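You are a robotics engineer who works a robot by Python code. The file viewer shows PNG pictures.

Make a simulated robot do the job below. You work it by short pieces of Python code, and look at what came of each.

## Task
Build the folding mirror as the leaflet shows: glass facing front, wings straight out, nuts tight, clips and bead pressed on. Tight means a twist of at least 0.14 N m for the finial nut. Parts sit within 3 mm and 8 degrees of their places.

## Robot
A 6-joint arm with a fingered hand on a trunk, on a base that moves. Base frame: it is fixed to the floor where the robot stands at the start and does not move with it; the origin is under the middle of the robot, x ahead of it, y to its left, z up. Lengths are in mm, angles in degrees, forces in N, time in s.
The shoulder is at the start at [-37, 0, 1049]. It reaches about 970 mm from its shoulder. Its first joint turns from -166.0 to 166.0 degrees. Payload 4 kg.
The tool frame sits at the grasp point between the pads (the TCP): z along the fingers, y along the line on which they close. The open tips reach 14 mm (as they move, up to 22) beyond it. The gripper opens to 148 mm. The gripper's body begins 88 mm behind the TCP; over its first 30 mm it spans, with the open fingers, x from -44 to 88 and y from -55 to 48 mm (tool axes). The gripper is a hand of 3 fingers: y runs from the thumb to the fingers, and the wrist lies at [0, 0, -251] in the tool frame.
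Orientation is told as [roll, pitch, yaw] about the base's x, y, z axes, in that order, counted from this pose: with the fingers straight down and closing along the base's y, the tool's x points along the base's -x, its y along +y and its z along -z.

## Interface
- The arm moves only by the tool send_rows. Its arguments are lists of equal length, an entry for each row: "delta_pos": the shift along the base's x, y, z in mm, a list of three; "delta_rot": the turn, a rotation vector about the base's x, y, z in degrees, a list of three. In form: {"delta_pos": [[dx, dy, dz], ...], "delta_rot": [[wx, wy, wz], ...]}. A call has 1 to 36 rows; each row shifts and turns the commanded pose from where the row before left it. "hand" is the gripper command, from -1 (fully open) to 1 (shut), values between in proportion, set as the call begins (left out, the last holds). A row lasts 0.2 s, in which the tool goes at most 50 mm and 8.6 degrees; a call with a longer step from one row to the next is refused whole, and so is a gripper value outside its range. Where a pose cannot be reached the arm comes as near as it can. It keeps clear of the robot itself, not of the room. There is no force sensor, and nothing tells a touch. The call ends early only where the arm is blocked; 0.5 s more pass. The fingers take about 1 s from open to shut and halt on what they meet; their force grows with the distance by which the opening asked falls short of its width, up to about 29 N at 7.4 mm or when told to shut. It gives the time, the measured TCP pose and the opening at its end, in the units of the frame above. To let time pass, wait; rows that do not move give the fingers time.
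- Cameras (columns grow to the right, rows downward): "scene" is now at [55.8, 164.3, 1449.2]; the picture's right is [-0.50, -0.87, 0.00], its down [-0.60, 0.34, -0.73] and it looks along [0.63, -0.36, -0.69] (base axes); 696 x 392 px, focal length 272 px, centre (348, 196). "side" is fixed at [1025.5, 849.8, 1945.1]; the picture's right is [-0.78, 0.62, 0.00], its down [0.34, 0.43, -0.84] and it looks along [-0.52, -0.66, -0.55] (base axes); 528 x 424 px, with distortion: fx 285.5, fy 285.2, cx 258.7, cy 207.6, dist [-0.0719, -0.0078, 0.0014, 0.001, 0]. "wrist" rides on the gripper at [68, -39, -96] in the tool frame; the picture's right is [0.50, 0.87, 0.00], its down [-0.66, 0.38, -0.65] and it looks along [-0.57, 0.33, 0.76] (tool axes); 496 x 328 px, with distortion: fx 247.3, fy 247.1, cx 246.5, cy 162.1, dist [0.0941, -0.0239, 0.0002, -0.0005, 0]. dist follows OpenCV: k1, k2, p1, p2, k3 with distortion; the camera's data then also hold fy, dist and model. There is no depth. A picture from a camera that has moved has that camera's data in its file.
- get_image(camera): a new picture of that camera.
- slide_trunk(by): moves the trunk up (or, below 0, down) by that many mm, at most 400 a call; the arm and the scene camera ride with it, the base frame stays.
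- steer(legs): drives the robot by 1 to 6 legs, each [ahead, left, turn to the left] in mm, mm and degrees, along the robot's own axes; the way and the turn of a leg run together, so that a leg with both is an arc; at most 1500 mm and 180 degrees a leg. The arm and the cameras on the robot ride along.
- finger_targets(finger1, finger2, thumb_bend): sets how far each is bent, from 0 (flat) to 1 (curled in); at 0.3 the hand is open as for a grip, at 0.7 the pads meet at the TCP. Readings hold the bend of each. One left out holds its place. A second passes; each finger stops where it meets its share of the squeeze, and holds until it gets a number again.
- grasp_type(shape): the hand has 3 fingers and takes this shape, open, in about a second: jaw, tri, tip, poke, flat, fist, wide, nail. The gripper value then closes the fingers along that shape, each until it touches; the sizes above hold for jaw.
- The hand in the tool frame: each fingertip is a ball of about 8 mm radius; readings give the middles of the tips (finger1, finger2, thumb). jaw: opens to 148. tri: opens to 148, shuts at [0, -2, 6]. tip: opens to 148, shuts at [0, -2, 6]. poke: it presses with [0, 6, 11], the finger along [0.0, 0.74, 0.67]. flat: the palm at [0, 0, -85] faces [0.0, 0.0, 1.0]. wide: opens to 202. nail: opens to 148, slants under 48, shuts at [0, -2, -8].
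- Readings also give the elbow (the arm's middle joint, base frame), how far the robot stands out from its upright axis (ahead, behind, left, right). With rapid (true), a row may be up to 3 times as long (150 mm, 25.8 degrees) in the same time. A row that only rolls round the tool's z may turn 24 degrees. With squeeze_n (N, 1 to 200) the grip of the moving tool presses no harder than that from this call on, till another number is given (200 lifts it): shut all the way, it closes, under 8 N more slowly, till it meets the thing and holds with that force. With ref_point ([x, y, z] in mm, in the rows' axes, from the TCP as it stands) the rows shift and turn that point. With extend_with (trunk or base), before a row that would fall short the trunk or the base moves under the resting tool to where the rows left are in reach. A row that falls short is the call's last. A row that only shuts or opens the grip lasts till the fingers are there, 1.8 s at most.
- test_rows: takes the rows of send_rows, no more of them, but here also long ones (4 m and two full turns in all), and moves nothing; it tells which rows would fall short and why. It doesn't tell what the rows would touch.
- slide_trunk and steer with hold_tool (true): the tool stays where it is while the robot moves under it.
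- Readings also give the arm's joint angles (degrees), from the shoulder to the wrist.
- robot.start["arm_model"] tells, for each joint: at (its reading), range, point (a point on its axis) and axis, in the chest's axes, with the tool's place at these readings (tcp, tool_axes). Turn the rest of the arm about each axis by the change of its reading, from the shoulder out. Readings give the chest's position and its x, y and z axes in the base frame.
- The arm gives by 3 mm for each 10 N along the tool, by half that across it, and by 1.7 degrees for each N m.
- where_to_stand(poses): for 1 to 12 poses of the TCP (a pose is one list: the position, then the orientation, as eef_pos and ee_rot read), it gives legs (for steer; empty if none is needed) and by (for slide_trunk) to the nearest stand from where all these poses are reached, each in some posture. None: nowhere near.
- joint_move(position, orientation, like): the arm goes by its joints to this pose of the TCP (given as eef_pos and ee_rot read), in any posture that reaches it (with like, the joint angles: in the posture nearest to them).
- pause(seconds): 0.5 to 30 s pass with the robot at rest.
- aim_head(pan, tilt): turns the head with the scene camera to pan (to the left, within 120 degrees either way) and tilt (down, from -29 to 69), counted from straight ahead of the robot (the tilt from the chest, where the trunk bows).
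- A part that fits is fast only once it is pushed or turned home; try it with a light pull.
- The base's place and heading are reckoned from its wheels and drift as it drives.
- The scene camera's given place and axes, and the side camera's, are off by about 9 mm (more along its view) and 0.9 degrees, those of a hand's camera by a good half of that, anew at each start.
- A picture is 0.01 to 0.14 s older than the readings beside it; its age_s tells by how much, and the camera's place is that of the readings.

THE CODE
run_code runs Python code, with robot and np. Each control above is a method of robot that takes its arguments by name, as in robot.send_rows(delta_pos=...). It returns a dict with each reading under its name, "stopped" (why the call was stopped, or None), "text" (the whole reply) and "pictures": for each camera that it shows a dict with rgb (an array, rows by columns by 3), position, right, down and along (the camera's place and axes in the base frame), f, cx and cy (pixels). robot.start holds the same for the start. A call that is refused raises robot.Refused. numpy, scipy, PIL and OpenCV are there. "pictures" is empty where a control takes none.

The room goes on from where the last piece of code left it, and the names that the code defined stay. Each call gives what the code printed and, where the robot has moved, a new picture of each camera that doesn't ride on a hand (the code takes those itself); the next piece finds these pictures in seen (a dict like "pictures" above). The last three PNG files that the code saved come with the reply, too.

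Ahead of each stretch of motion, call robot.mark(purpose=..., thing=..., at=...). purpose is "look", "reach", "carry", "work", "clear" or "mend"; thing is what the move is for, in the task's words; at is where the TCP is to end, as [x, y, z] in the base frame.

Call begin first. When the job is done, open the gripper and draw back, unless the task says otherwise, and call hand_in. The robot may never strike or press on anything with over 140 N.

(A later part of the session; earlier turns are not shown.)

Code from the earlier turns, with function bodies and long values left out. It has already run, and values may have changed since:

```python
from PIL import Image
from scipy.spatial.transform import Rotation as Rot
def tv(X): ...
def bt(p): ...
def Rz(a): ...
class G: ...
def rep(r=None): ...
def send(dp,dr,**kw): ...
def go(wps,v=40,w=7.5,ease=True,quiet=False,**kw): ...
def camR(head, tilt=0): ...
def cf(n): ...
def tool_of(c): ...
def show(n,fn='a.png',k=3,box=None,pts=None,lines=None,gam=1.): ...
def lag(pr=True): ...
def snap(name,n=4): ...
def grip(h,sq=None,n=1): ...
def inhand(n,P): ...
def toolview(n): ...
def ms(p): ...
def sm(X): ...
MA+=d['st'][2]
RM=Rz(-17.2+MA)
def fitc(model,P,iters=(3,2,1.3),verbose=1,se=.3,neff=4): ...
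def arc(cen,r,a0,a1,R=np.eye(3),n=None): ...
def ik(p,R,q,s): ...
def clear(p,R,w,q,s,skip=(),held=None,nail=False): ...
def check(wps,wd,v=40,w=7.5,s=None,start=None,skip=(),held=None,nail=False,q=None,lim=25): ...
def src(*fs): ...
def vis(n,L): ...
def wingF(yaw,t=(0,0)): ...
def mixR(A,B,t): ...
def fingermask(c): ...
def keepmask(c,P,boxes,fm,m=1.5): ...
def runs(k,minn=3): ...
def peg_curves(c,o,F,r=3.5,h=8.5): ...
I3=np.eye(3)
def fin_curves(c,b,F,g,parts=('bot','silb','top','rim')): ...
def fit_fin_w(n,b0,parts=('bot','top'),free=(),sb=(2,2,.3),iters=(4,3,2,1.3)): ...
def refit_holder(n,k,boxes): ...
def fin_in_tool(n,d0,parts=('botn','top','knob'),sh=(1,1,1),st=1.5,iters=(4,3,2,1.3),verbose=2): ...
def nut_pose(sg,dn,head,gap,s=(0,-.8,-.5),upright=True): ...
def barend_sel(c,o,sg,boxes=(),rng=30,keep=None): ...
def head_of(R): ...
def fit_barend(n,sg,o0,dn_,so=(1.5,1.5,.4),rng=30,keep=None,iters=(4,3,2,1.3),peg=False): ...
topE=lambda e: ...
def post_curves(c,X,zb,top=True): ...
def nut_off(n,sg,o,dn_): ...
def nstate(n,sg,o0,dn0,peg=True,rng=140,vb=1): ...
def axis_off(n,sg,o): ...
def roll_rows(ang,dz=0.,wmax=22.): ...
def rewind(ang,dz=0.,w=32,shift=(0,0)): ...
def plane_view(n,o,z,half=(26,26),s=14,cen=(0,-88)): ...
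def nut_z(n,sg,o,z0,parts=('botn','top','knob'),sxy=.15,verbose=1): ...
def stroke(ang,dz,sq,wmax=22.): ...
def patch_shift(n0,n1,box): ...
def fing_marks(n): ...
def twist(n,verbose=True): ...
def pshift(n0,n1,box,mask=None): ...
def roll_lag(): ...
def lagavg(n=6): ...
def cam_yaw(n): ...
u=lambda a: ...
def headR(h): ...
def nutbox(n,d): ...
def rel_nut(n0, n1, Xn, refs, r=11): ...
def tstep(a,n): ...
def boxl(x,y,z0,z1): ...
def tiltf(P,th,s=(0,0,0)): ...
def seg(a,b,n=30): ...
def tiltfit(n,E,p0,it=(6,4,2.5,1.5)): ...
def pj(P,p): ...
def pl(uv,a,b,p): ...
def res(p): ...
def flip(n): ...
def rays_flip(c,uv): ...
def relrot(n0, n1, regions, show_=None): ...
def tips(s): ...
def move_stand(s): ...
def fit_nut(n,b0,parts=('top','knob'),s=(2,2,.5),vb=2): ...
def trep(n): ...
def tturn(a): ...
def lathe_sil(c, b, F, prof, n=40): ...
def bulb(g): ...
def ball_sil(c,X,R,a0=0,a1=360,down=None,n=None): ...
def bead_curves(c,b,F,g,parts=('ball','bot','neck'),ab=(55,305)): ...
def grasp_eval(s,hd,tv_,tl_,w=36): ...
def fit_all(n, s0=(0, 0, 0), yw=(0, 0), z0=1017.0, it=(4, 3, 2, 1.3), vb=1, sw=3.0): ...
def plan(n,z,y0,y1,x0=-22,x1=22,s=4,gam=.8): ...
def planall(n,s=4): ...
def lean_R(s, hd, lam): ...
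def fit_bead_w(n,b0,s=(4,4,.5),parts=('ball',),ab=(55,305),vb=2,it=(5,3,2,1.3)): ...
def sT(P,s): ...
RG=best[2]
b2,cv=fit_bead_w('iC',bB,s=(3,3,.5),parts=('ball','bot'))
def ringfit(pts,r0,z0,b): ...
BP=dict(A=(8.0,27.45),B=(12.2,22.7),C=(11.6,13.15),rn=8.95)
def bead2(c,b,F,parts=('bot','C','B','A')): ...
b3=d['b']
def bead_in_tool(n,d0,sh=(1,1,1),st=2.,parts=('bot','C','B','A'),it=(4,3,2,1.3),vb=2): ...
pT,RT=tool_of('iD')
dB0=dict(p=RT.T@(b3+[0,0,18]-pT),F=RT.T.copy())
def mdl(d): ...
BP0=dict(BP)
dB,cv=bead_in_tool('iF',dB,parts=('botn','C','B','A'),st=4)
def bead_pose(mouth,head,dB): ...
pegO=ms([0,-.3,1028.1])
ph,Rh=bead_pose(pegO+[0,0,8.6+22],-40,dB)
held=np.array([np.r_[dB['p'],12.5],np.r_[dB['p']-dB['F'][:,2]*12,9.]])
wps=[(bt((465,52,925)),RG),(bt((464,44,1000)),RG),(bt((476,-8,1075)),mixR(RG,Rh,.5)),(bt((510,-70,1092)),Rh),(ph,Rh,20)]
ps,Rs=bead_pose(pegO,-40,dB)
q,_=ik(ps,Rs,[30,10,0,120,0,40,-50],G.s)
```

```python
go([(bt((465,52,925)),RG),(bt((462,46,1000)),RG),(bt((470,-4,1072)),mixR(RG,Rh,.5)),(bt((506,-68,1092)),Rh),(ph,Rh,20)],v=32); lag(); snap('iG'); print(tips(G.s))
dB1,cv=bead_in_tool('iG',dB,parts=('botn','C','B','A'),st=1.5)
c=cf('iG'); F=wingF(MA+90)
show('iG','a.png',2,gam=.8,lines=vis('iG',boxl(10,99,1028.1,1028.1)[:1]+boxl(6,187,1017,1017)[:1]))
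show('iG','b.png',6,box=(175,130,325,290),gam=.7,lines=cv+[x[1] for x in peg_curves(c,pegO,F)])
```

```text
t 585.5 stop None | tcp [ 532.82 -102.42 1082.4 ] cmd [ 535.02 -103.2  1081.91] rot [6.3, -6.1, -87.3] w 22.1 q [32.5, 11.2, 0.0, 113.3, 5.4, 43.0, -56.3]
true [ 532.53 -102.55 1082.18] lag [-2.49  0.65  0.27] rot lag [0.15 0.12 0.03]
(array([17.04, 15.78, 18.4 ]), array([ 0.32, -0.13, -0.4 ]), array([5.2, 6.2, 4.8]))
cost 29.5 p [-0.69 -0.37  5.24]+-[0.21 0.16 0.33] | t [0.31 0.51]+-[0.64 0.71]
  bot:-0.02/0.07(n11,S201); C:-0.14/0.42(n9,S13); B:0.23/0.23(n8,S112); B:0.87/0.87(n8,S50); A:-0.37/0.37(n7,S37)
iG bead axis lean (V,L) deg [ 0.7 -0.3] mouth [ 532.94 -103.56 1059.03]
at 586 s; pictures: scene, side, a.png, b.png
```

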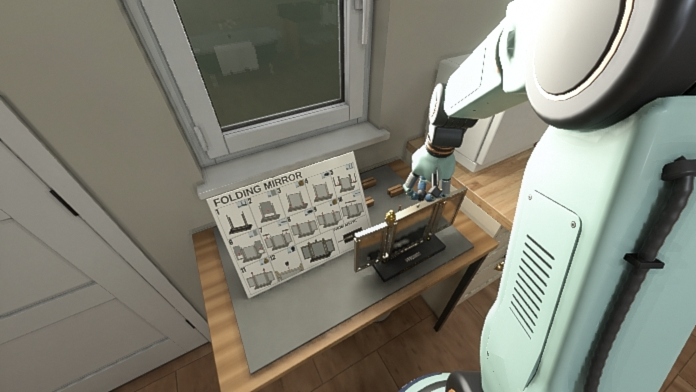

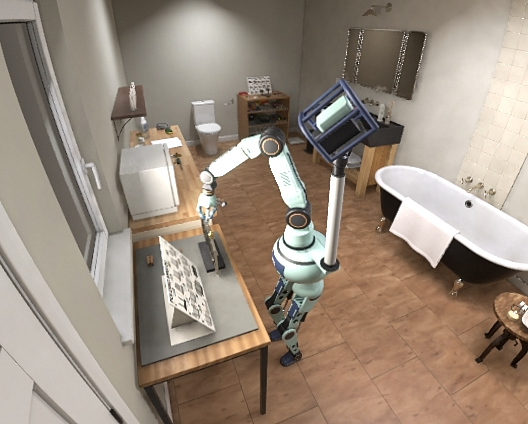

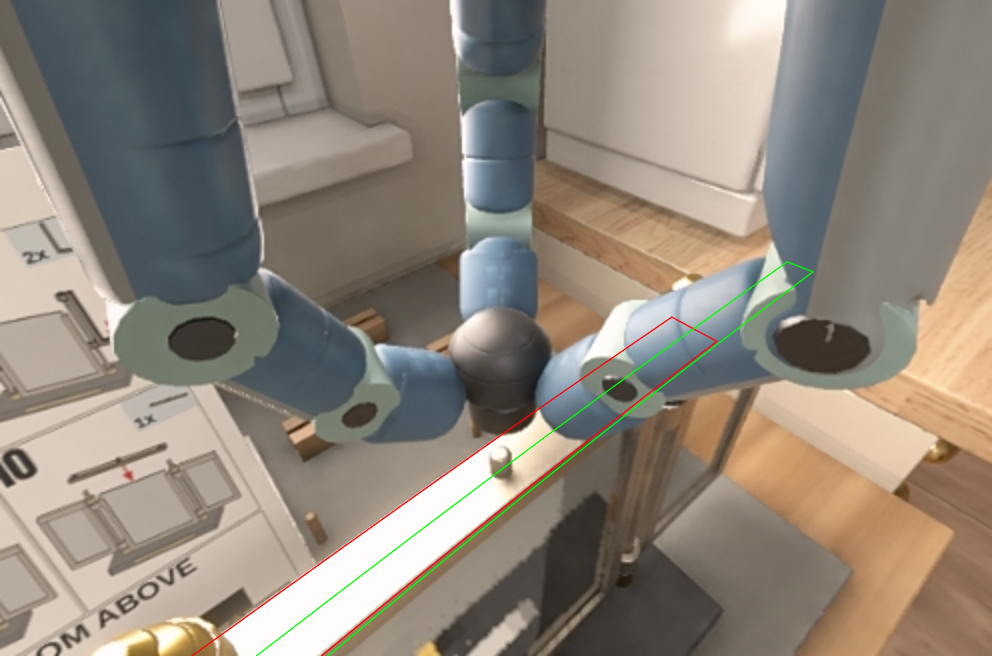

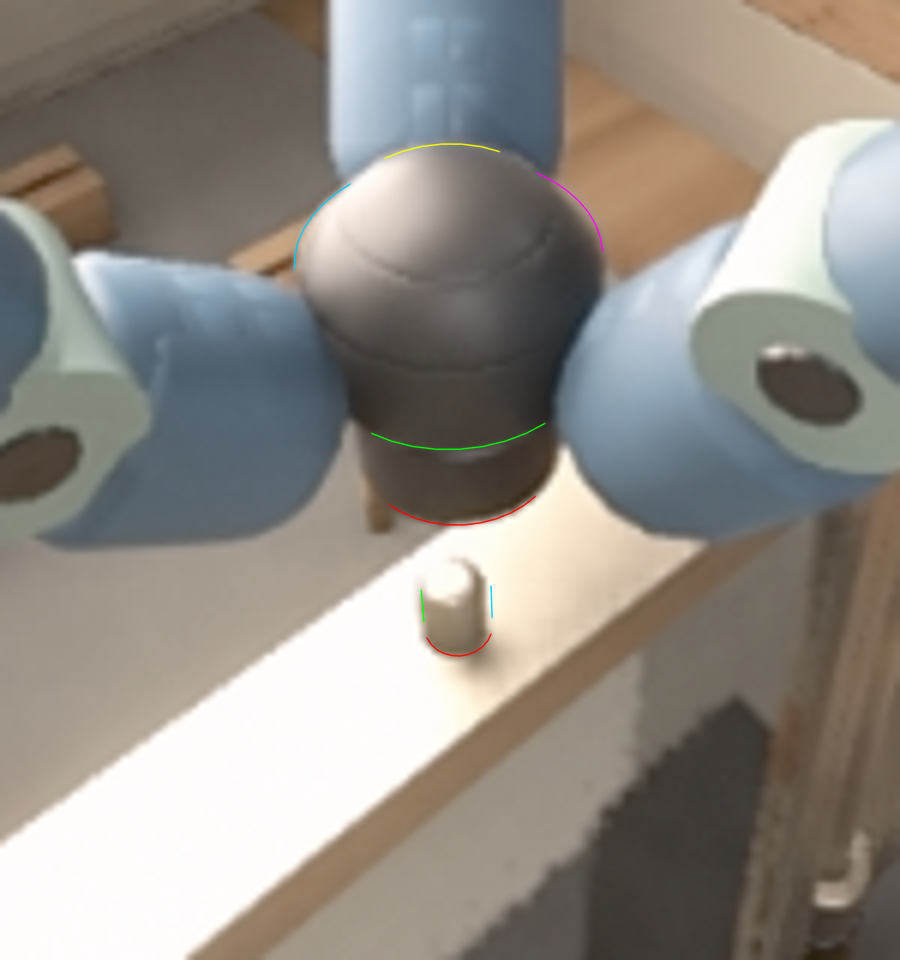

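```python
def fit_peg(n,o0,dBn,peg=('base','sil'),s=(1.5,1.5,.4),vb=2,rng=(-28,60)):
    c=cf(n); F=wingF(MA+90); fm=fingermask(c); pT,RT=tool_of(n); bx=[(pT+RT@(dBn['p']-dBn['F'][:,2]*3),RT@dBn['F'],np.array([11.,11,15]))]
    sel=[]
    for x,t in((10,'barb'),(-10,'barf')):
        P=seg((x,rng[0],0),(x,rng[1],0),50); k=keepmask(c,o0+P@RM.T,bx,fm,.5); sel+=[(t,P[r]) for r in runs(k)]
    def mdl(d):
        o=d['o']; cv=[(c,o+(P@Rz(d['yaw']).T)@RM.T+RM[:,0]*d['bx'],t) for t,P in sel]
        pc=peg_curves(c,o,F,r=3.3)
        return cv+(pc[:1] if 'base' in peg else [])+(pc[1:] if 'sil' in peg else []),np.zeros(1)
    d,cv=fitc(mdl,dict(o=(o0,np.array(s)),yaw=(0.,.4),bx=(0.,.25)),iters=(3,2,1.3),verbose=vb)
    m=pT+RT@(dBn['p']-dBn['F'][:,2]*18); print('peg',sm(d['o']),'mouth - peg base',(m-d['o'])@RM); return d['o'],m,[x[1] for x in cv]
o1,m1,cv2_=fit_peg('iG',pegO,dB1)
show('iG','b.png',6,box=(175,170,325,290),gam=1.,lines=cv2_)
```

```text
cost 12.0 o [ 480.89 -257.36 1027.89]+-[0.16 0.22 0.37] | yaw -0.1+-0.16 | bx 0.3+-0.14
  barb:0.14/0.14(n35,S141); barf:-0.25/0.25(n48,S155); pegbase:-0.05/0.06(n11,S123); pegsil:0.11/0.12(n5,S146); pegsil:-0.02/0.02(n5,S200)
peg [   0.08    0.19 1027.89] mouth - peg base [-2.55  0.07 31.15]
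at 586 s; pictures: b.png
```

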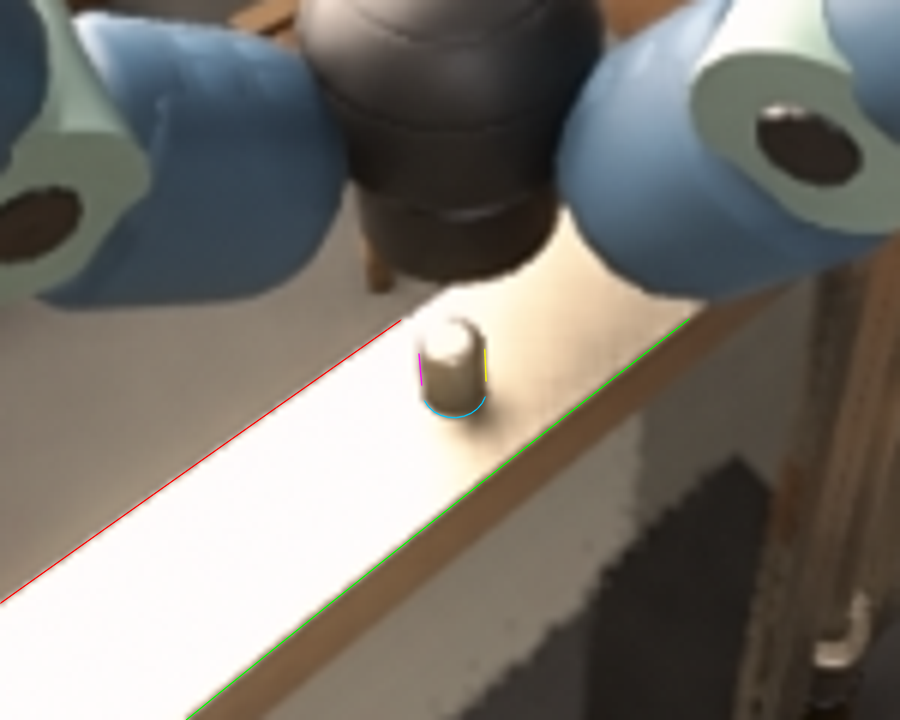

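```python
go([(G.p+RM@[2.0,0,-19.],None)],v=10); lag(); snap('iH')
dB2,cv=bead_in_tool('iH',dB1,parts=('botn','C','B','A'),st=.7,sh=(.4,.4,.4))
o2,m2,cv2_=fit_peg('iH',o1,dB2,peg=('base',),s=(1,1,.4))
show('iH','b.png',6,box=(175,130,325,290),gam=.8,lines=cv+cv2_)
```

```text
t 586.4 stop None | tcp [ 534.02 -100.9  1063.4 ] cmd [ 537.02 -103.21 1062.91] rot [6.3, -6.2, -87.3] w 21.6 q [32.1, 13.1, 0.0, 114.2, 5.5, 40.1, -56.1]
true [ 534.44 -102.12 1063.92] lag [-2.59  1.09  1.01] rot lag [0.05 0.13 0.06]
cost 26.0 p [-0.78 -0.63  5.21]+-[0.15 0.12 0.24] | t [0.56 0.11]+-[0.48 0.53]
  bot:-0.15/0.17(n11,S100); C:-0.06/0.25(n7,S12); B:0.22/0.24(n8,S122); B:0.89/0.89(n7,S51); A:-0.29/0.29(n7,S30)
iH bead axis lean (V,L) deg [ 1.  -0.7] mouth [ 534.53 -103.18 1040.79]
cost 7.0 o [ 480.15 -258.35 1027.62]+-[0.19 0.25 0.35] | yaw -0.0+-0.17 | bx 0.16+-0.15
  barb:0.19/0.19(n29,S137); barf:-0.28/0.28(n40,S99); pegbase:-0.00/0.06(n11,S42)
peg [  -0.33   -0.98 1027.62] mouth - peg base [-0.55  1.62 13.17]
at 586 s; pictures: scene, side, b.png
```

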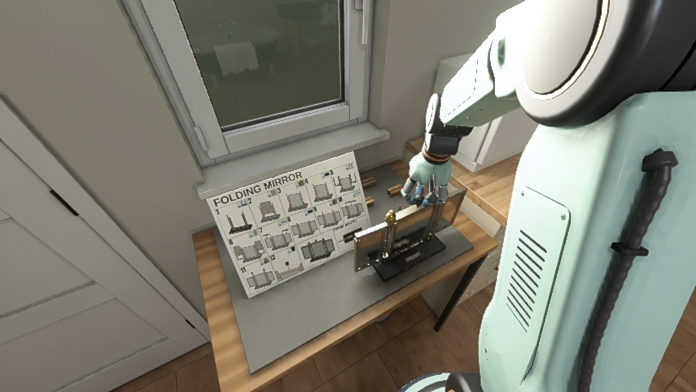

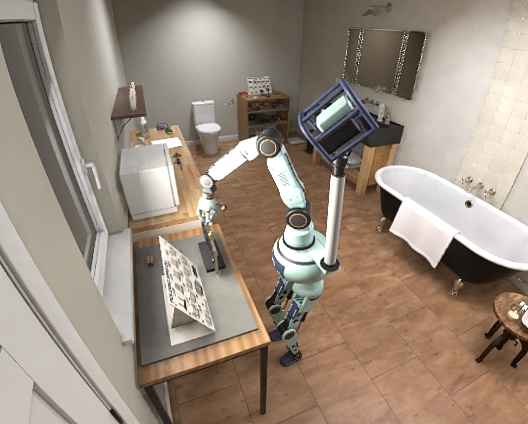

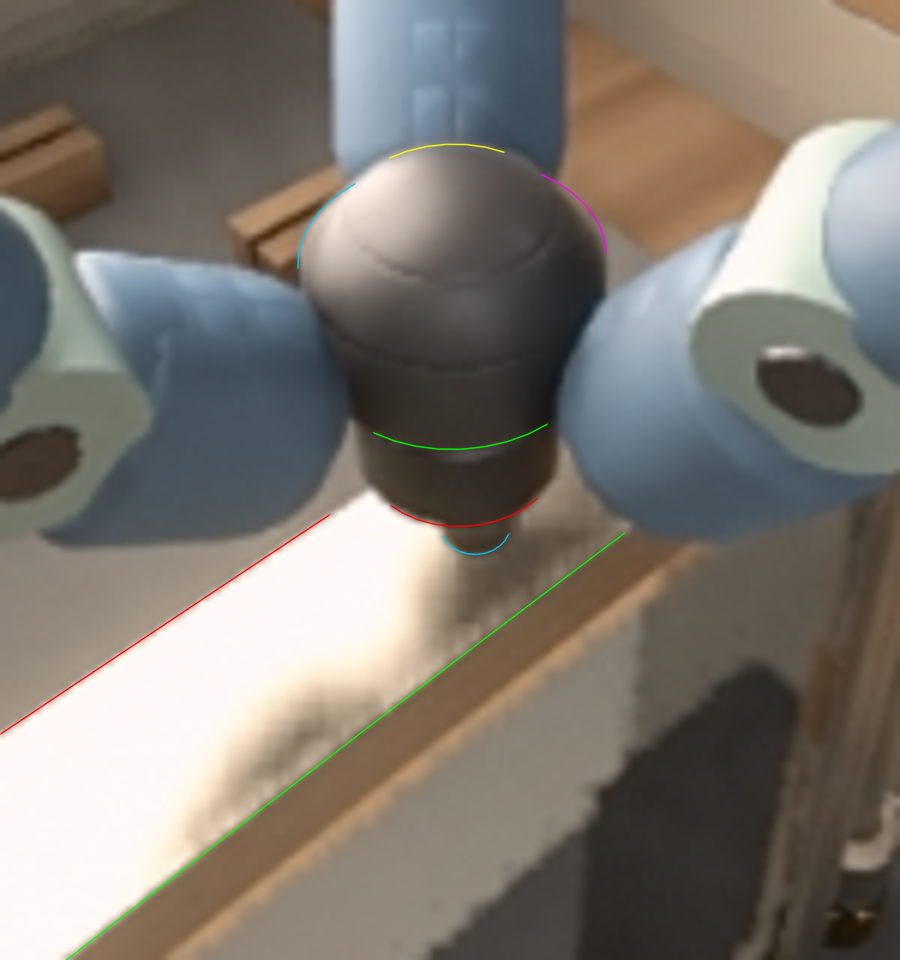

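```python
go([(G.p+RM@[.35,-1.8,-2.8],None)],v=3); lag(); snap('iI')
dB3,cv=bead_in_tool('iI',dB2,parts=('botn','C','B','A'),st=.5,sh=(.3,.3,.3))
o3,m3,cv2_=fit_peg('iI',(o1+o2)/2,dB3,peg=('base',),s=(1,1,.4))
show('iI','b.png',10,box=(205,175,295,255),gam=.7)
show('iI','a.png',10,box=(205,175,295,255),gam=.7,lines=cv+cv2_+[arc(np.r_[m3[:2],o3[2]],3.3,0,360)])
```

```text
t 586.9 stop None | tcp [ 535.54 -103.78 1060.1 ] cmd [ 537.36 -105.01 1060.11] rot [6.4, -6.3, -87.3] w 21.9 q [32.2, 13.4, 0.0, 114.2, 5.6, 39.7, -56.4]
true [ 535.76 -103.15 1060.19] lag [-1.6   1.86  0.08] rot lag [-0.08  0.03  0.02]
cost 25.2 p [-0.66 -0.63  5.16]+-[0.13 0.11 0.2 ] | t [0.08 0.05]+-[0.4  0.42]
  bot:-0.07/0.07(n11,S47); C:-0.25/0.41(n6,S12); B:0.15/0.18(n8,S130); B:0.81/0.81(n7,S53); A:-0.27/0.27(n7,S29)
iI bead axis lean (V,L) deg [ 1.  -0.6] mouth [ 535.83 -104.14 1037.1 ]
cost 10.4 o [ 480.94 -257.24 1027.32]+-[0.2  0.25 0.35] | yaw 0.06+-0.19 | bx 0.22+-0.15
  barb:0.28/0.28(n29,S141); barf:-0.39/0.39(n39,S89); pegbase:-0.07/0.08(n11,S38)
peg [   0.09    0.32 1027.32] mouth - peg base [ 0.33 -0.62  9.78]
at 587 s; pictures: scene, side, b.png, a.png
```

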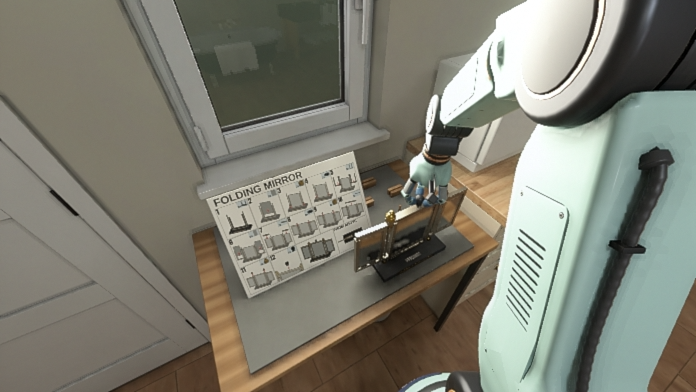

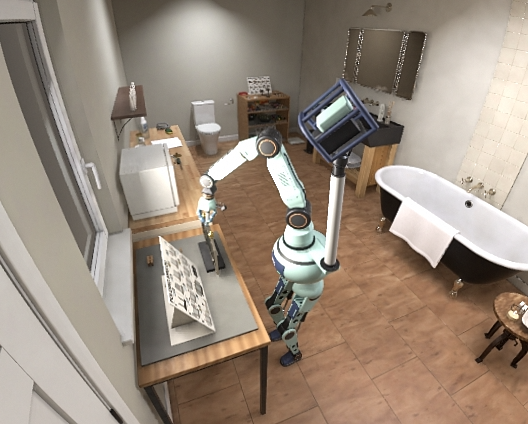

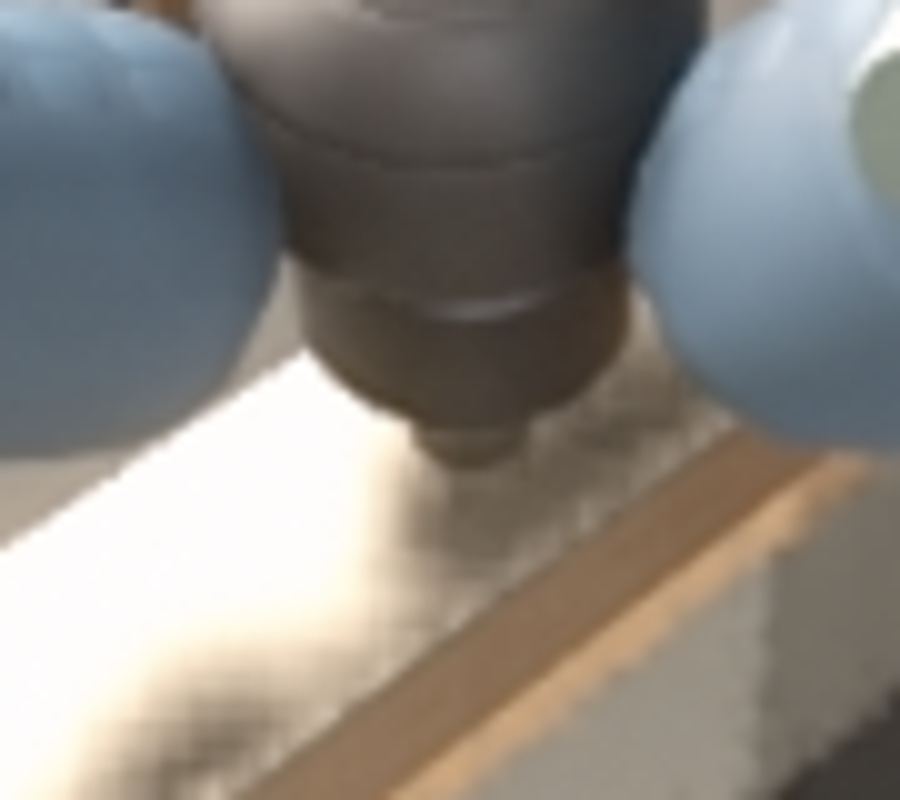

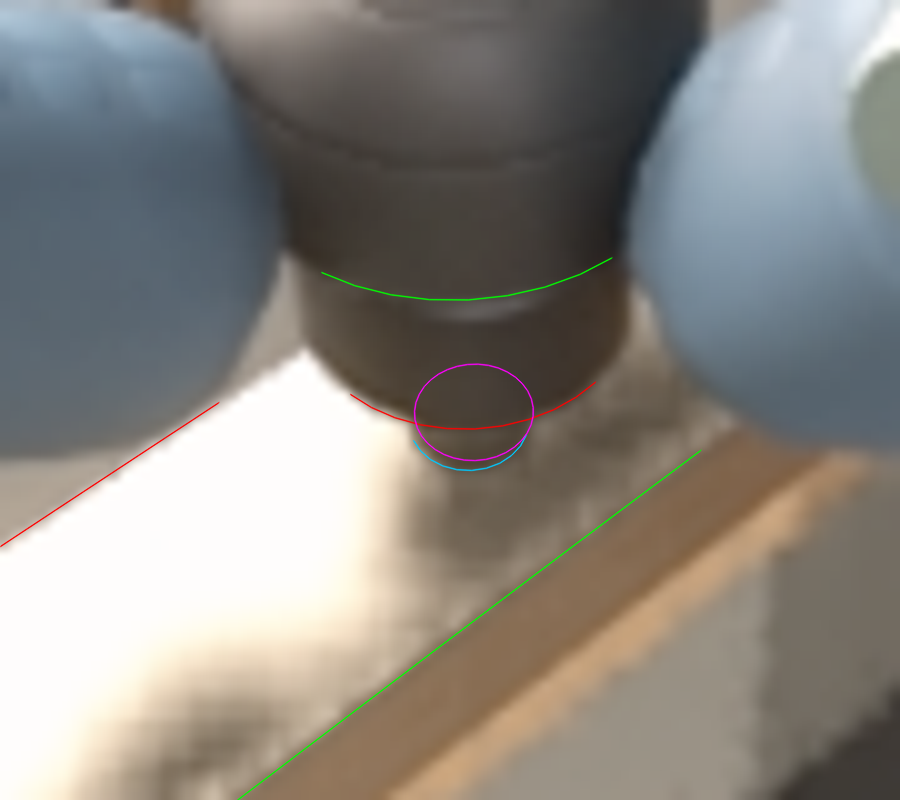

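```python
d_=np.array([RM@[-.35,.5,-1.],[0,0,-2.],[0,0,-2.]]); send(d_,np.zeros((3,3))); rep(); lag(); snap('iJ'); print(tips(G.s))
dB4,cv=bead_in_tool('iJ',dB3,parts=('botn','C','B','A'),st=1.5,sh=(.6,.6,.6))
o4,m4,cv2_=fit_peg('iJ',o3+[0,0,.4],dB4,peg=(),s=(.7,.3,.3))
show('iJ','a.png',6,box=(175,130,325,270),gam=.7,lines=cv+cv2_)
```

```text
t 587.8 stop None | tcp [ 536.13 -104.01 1054.4 ] cmd [ 537.02 -104.51 1055.11] rot [6.3, -6.2, -87.3] w 21.9 q [32.2, 14.0, 0.0, 114.5, 5.7, 38.8, -56.5]
true [ 535.49 -104.11 1054.61] lag [-1.52  0.4  -0.51] rot lag [-0.    0.12  0.02]
(array([17.72, 16.09, 18.4 ]), array([-1.11, -0.06, -0.4 ]), array([5.2, 6.1, 4.8]))
cost 33.0 p [-0.39 -0.55  5.23]+-[0.2  0.15 0.3 ] | t [-0.68  0.1 ]+-[0.67 0.71]
  bot:-0.02/0.09(n11,S25); C:-0.88/0.88(n8,S17); B:0.22/0.23(n8,S106); B:0.89/0.89(n7,S54); A:-0.56/0.56(n7,S30)
iJ bead axis lean (V,L) deg [ 0.9 -0. ] mouth [ 535.55 -105.   1031.43]
cost 7.5 o [ 481.25 -257.26 1027.54]+-[0.33 0.3  0.27] | yaw 0.15+-0.22 | bx 0.04+-0.24
  barb:0.23/0.23(n23,S144); barf:-0.30/0.30(n30,S120)
peg [   0.38    0.39 1027.54] mouth - peg base [-0.24 -1.56  3.88]
at 588 s; pictures: scene, side, a.png
```

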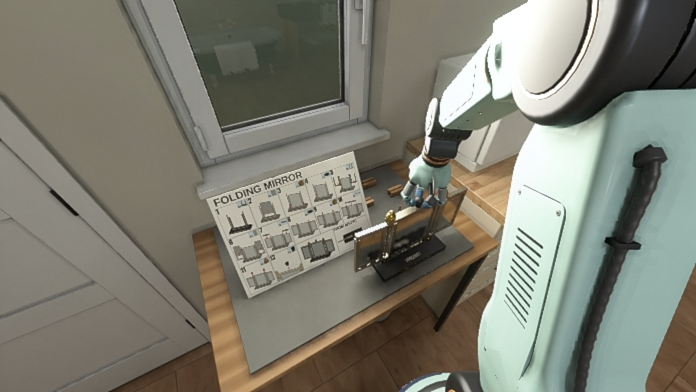

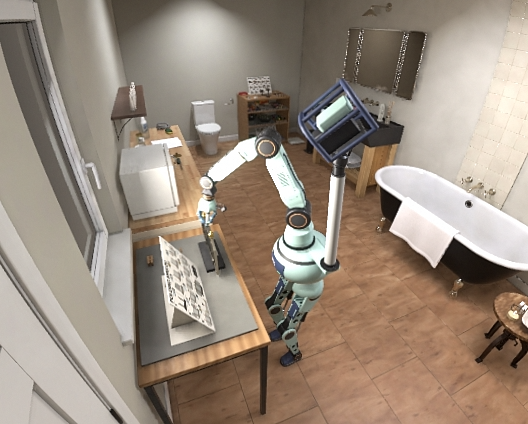

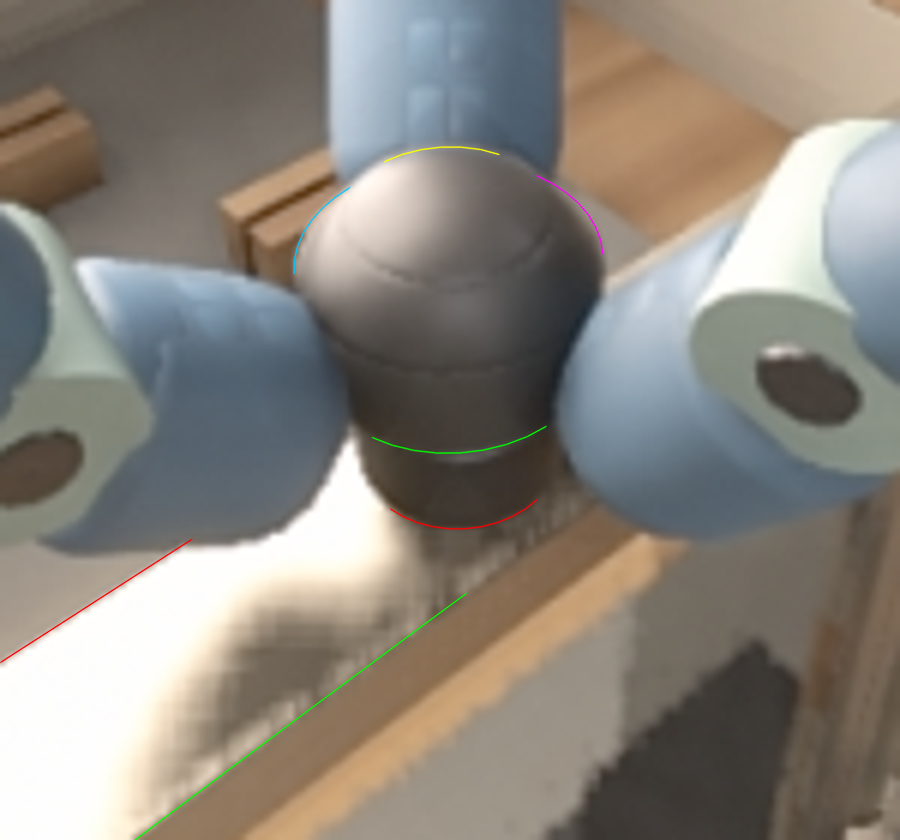

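```python
robot.mark(purpose='work',thing='bead',at=[float(x) for x in ms([0,0,1051.])])
d_=np.array([[0,0,0],RM@[0,.4,-2.],[0,0,-2.],[0,0,-2.]]); send(d_,np.zeros((4,3)),hand=1,squeeze_n=13); rep(); lag(); snap('iK'); print(tips(G.s))
dB5,cv=bead_in_tool('iK',dB4,parts=('botn','C','B','A'),st=1.5,sh=(.8,.8,.8))
o5,m5,cv2_=fit_peg('iK',o4,dB5,peg=(),s=(.7,.3,.3))
show('iK','a.png',6,box=(175,130,325,270),gam=.7,lines=cv+cv2_)
```

```text
t 589.1 stop None | tcp [ 535.3  -103.01 1049.9 ] cmd [ 537.02 -104.11 1049.11] rot [6.3, -6.2, -87.3] w 22.3 q [32.1, 14.4, 0.0, 114.8, 5.8, 38.2, -56.5]
true [ 535.24 -103.66 1050.44] lag [-1.78  0.45  1.33] rot lag [0.06 0.09 0.04]
(array([17.1 , 14.96, 18.5 ]), array([-0.18, -0.71,  0.6 ]), array([5.1, 4.6, 4.9]))
cost 32.2 p [-0.56 -0.26  5.07]+-[0.2  0.14 0.3 ] | t [ 0.22 -0.17]+-[0.66 0.69]
  bot:-0.06/0.12(n11,S50); C:-0.40/0.55(n8,S14); B:0.12/0.14(n8,S119); B:0.25/0.42(n8,S54); A:-0.56/0.98(n7,S27)
iK bead axis lean (V,L) deg [ 0.8 -0.4] mouth [ 535.65 -104.49 1027.46]
cost 5.7 o [ 481.3  -257.26 1027.34]+-[0.33 0.3  0.27] | yaw 0.1+-0.22 | bx 0.01+-0.24
  barb:0.21/0.21(n20,S141); barf:-0.17/0.18(n30,S103)
peg [   0.43    0.4  1027.34] mouth - peg base [-0.19 -1.06  0.11]
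at 589 s; pictures: scene, side, a.png
```

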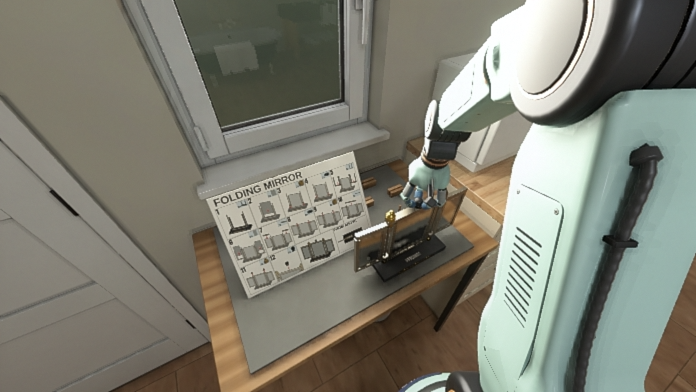

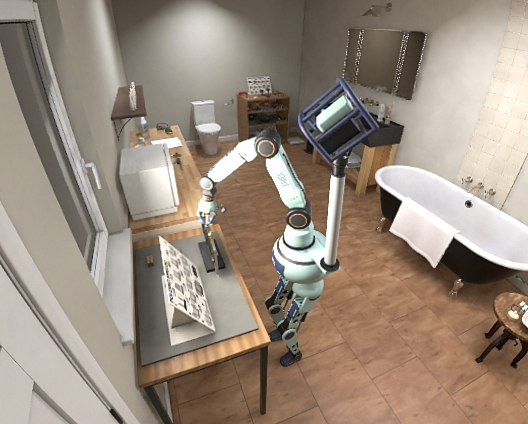

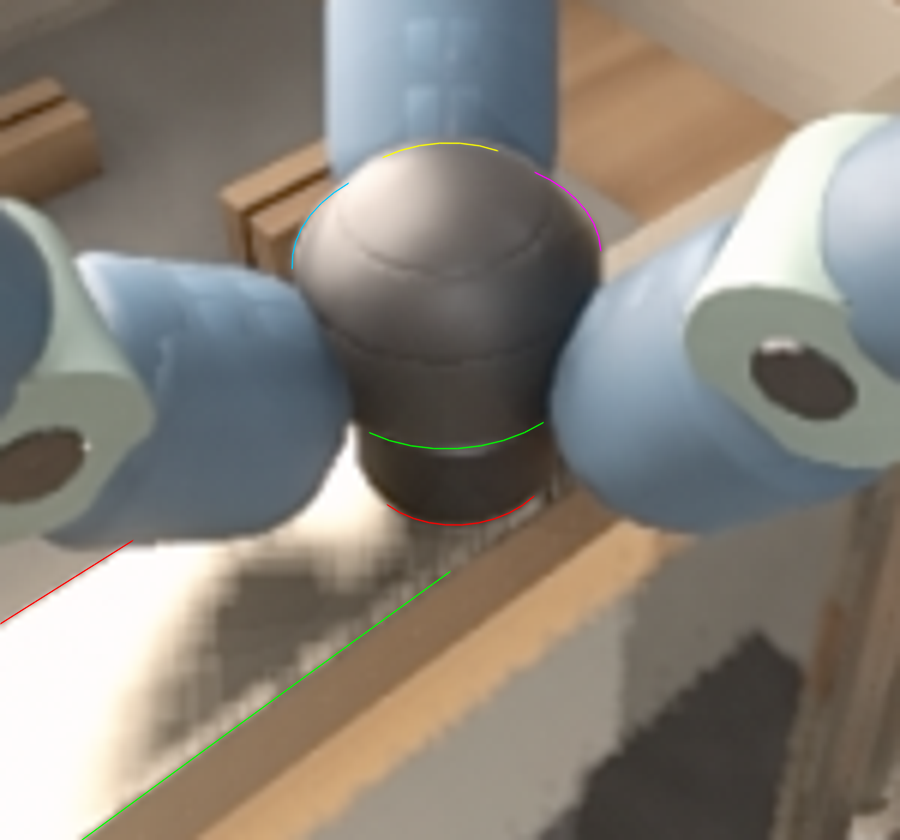

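```python
send(np.array([[0,0,-2.],[0,0,-2.],[0,0,0]]),np.zeros((3,3))); rep(); lag(); snap('iL'); print(tips(G.s))
dB6,cv=bead_in_tool('iL',dB5,parts=('botn','C','B','A'),st=1.5,sh=(.8,.8,1.2))
o6,m6,cv2_=fit_peg('iL',o5,dB6,peg=(),s=(.7,.3,.3))
show('iL','a.png',6,box=(175,130,325,270),gam=.7,lines=cv+cv2_)
```

```text
t 589.8 stop None | tcp [ 536.31 -103.23 1048.5 ] cmd [ 537.02 -104.11 1045.11] rot [6.5, -6.3, -87.4] w 22.8 q [32.2, 14.5, 0.0, 114.9, 5.9, 37.9, -56.6]
true [ 535.95 -103.44 1049.14] lag [-1.07  0.67  4.03] rot lag [ 0.05 -0.07  0.02]
(array([17.03, 14.96, 18.5 ]), array([ 0.9 , -0.71,  0.6 ]), array([4.7, 4.6, 4.9]))
cost 32.2 p [-0.45 -0.02  4.15]+-[0.23 0.14 0.32] | t [-0.46 -0.24]+-[0.73 0.73]
  bot:-0.03/0.19(n11,S41); C:-0.55/0.68(n7,S12); B:0.09/0.18(n8,S89); B:0.23/0.35(n8,S52); A:-0.73/0.73(n7,S24)
iL bead axis lean (V,L) deg [0.3 0. ] mouth [ 536.59 -104.14 1027.09]
cost 8.1 o [ 481.97 -257.3  1027.18]+-[0.34 0.3  0.27] | yaw 0.05+-0.23 | bx 0.09+-0.24
  barb:0.27/0.27(n19,S140); barf:-0.28/0.28(n30,S88)
peg [   1.09    0.57 1027.18] mouth - peg base [ 0.09 -0.87 -0.09]
at 590 s; pictures: scene, side, a.png
```

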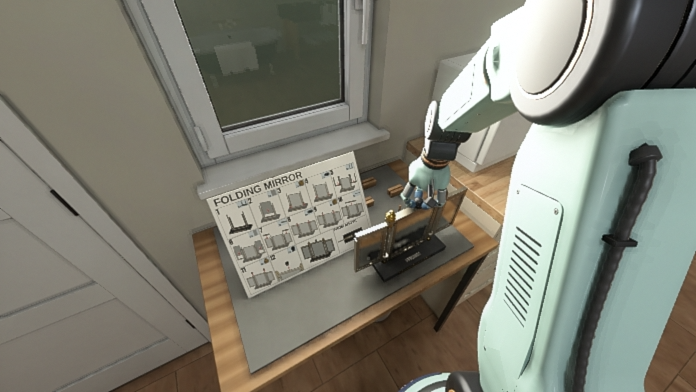

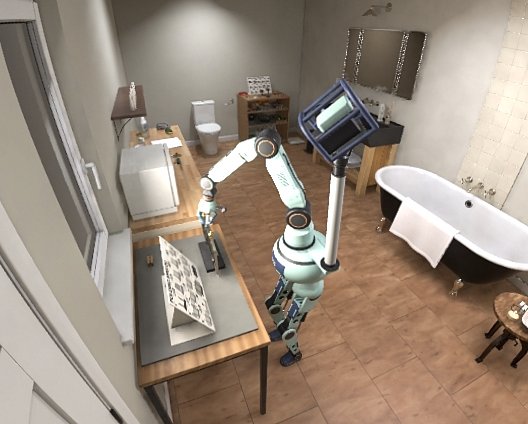

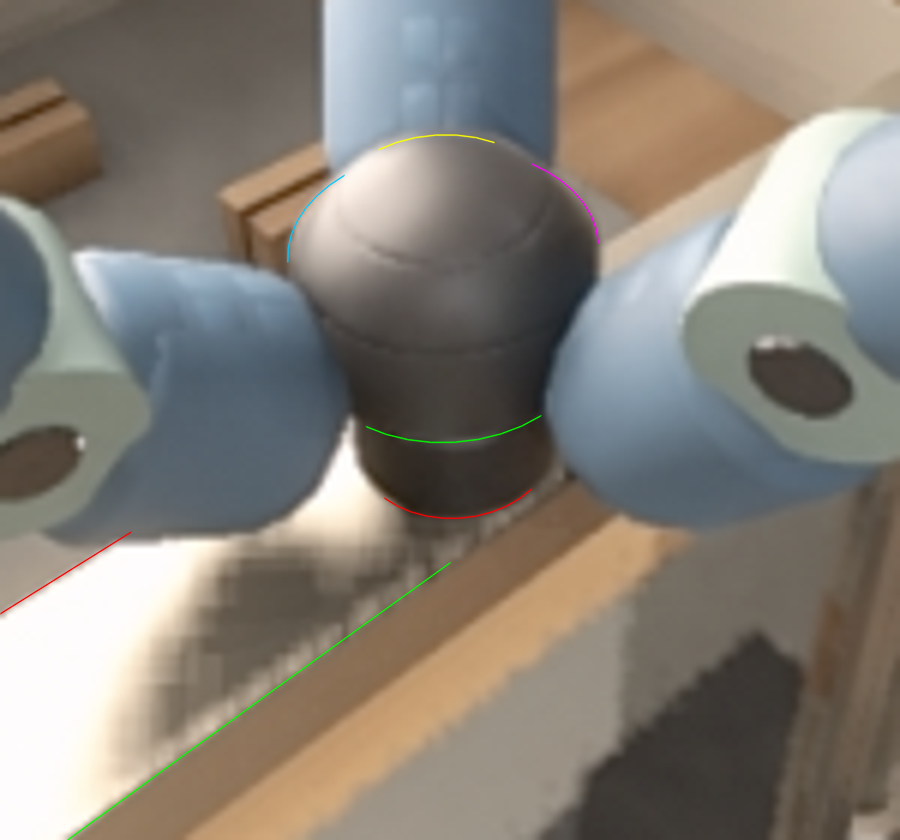

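```python
send(np.array([[0,0,-1.8],[0,0,0]]),np.zeros((2,3))); lag()
send(np.array([[0,0,3.],[0,0,3.],[0,0,2.],[0,0,1.6]]),np.zeros((4,3))); rep(); lag(); snap('iM'); print(tips(G.s))
dB7,cv=bead_in_tool('iM',dB6,parts=('botn','C','B','A'),st=1.5,sh=(.8,.8,1.5))
o7,m7,cv2_=fit_peg('iM',o6,dB7,peg=(),s=(.7,.3,.4))
show('iM','a.png',6,box=(175,130,325,270),gam=.7,lines=cv+cv2_)
Image.fromarray(np.hstack([np.array(Image.fromarray((255*(flip(n)/255)**.7).astype(np.uint8)).crop((205,140,295,250)).resize((540,660),Image.BICUBIC)) for n in ('iJ','iL','iM')])).save('b.png')
```

```text
true [ 536.12 -103.6  1048.75] lag [-0.9   0.51  5.44] rot lag [ 0.05 -0.07  0.02]
t 591.4 stop None | tcp [ 535.99 -103.53 1052.4 ] cmd [ 537.02 -104.11 1052.91] rot [6.3, -6.1, -87.3] w 22.4 q [32.1, 14.3, 0.0, 114.5, 5.7, 38.7, -56.5]
true [ 536.45 -103.65 1052.24] lag [-0.57  0.46 -0.67] rot lag [0.14 0.11 0.04]
(array([17.41, 15.5 , 18.7 ]), array([-0.24,  0.75,  0.2 ]), array([5.3, 5.5, 4.7]))
cost 34.8 p [-0.49 -0.72  5.03]+-[0.23 0.17 0.34] | t [0.76 0.5 ]+-[0.67 0.73]
  bot:-0.04/0.06(n10,S39); C:-0.36/0.82(n9,S15); B:0.11/0.19(n8,S105); B:0.75/0.76(n8,S52); A:-0.27/0.47(n7,S26)
iM bead axis lean (V,L) deg [ 1.2 -0.6] mouth [ 536.27 -104.47 1029.25]
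cost 5.5 o [ 482.99 -257.36 1027.39]+-[0.35 0.3  0.33] | yaw -0.22+-0.22 | bx 0.14+-0.24
  barb:0.00/0.08(n21,S138); barf:-0.03/0.12(n28,S104)
peg [   2.07    0.82 1027.39] mouth - peg base [-1.21 -1.45  1.86]
at 591 s; pictures: scene, side, a.png, b.png
```

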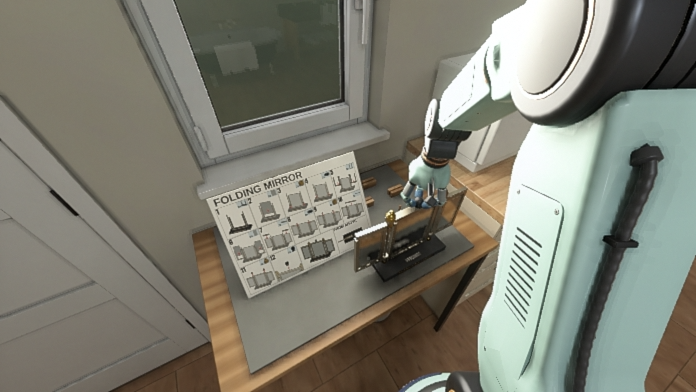

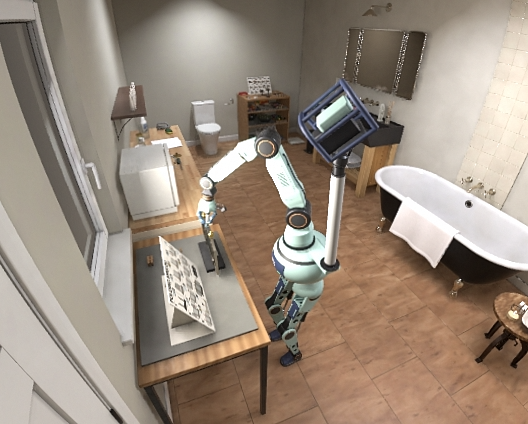

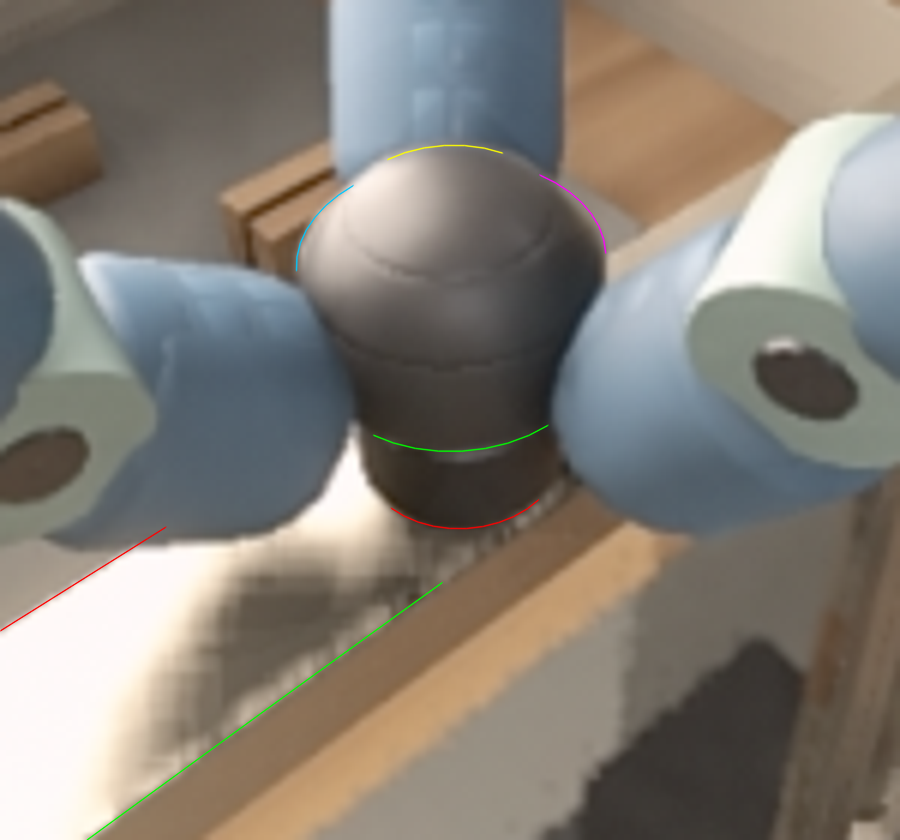

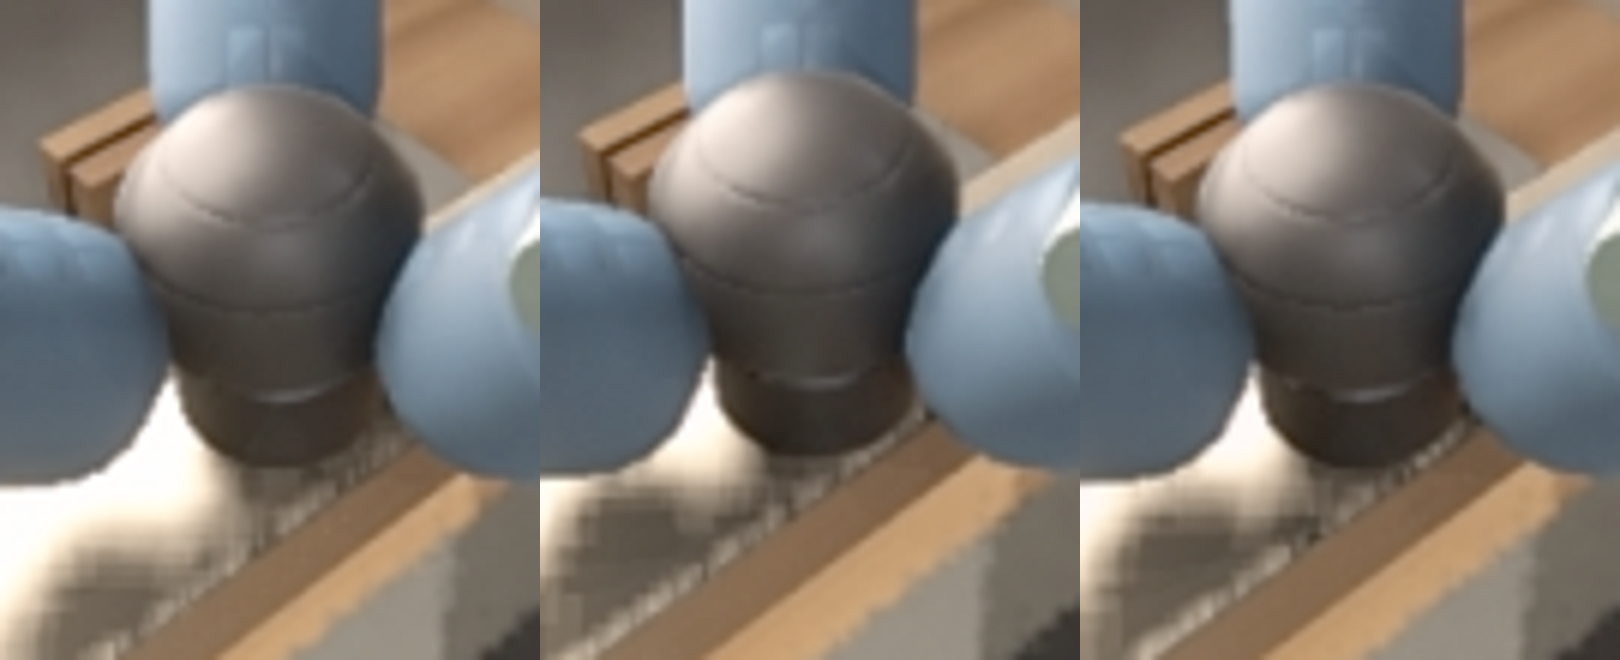

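```python
send(np.array([[0,0,1.3],[0,0,1.3]]),np.zeros((2,3))); rep(); lag(); snap('iN'); print(tips(G.s))
Image.fromarray(np.hstack([np.array(Image.fromarray((255*(flip(n)/255)**.7).astype(np.uint8)).crop((205,140,295,250)).resize((540,660),Image.BICUBIC)) for n in ('iL','iM','iN')])).save('b.png')
for a,b in(('iL','iM'),('iM','iN'),('iJ','iK')):
    print(a,b,'bead',pshift(a,b,(232,160,268,214))[0],'bar',pshift(a,b,(215,222,285,262))[0],'base',pshift(a,b,(300,265,370,322))[0],'holder',pshift(a,b,(140,205,165,232))[0],'far',pshift(a,b,(140,50,210,95))[0])
```

```text
t 592.2 stop None | tcp [ 537.01 -105.83 1055.8 ] cmd [ 537.02 -104.11 1055.51] rot [6.4, -6.3, -87.2] w 22.1 q [32.1, 14.0, 0.0, 114.3, 5.7, 39.0, -56.4]
true [ 536.66 -104.42 1056.18] lag [-0.36 -0.31  0.67] rot lag [-0.02  0.01  0.11]
(array([17.41, 15.5 , 18.7 ]), array([-0.24,  0.75,  0.2 ]), array([5.3, 5.5, 4.7]))
iL iM bead [1.   1.75] bar [-0.38  2.56] base [-0.25  1.06] holder [0.69 0.62] far [0.19 0.44]
iM iN bead [0.25 0.06] bar [-0.25  8.25] base [-0.12  3.  ] holder [1.19 2.31] far [0.44 3.25]
iJ iK bead [-0.5  -0.88] bar [ 1.06 -5.75] base [ 0.94 -1.88] holder [-0.38 -1.44] far [-0.06 -2.06]
at 592 s; pictures: scene, side, b.png
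```

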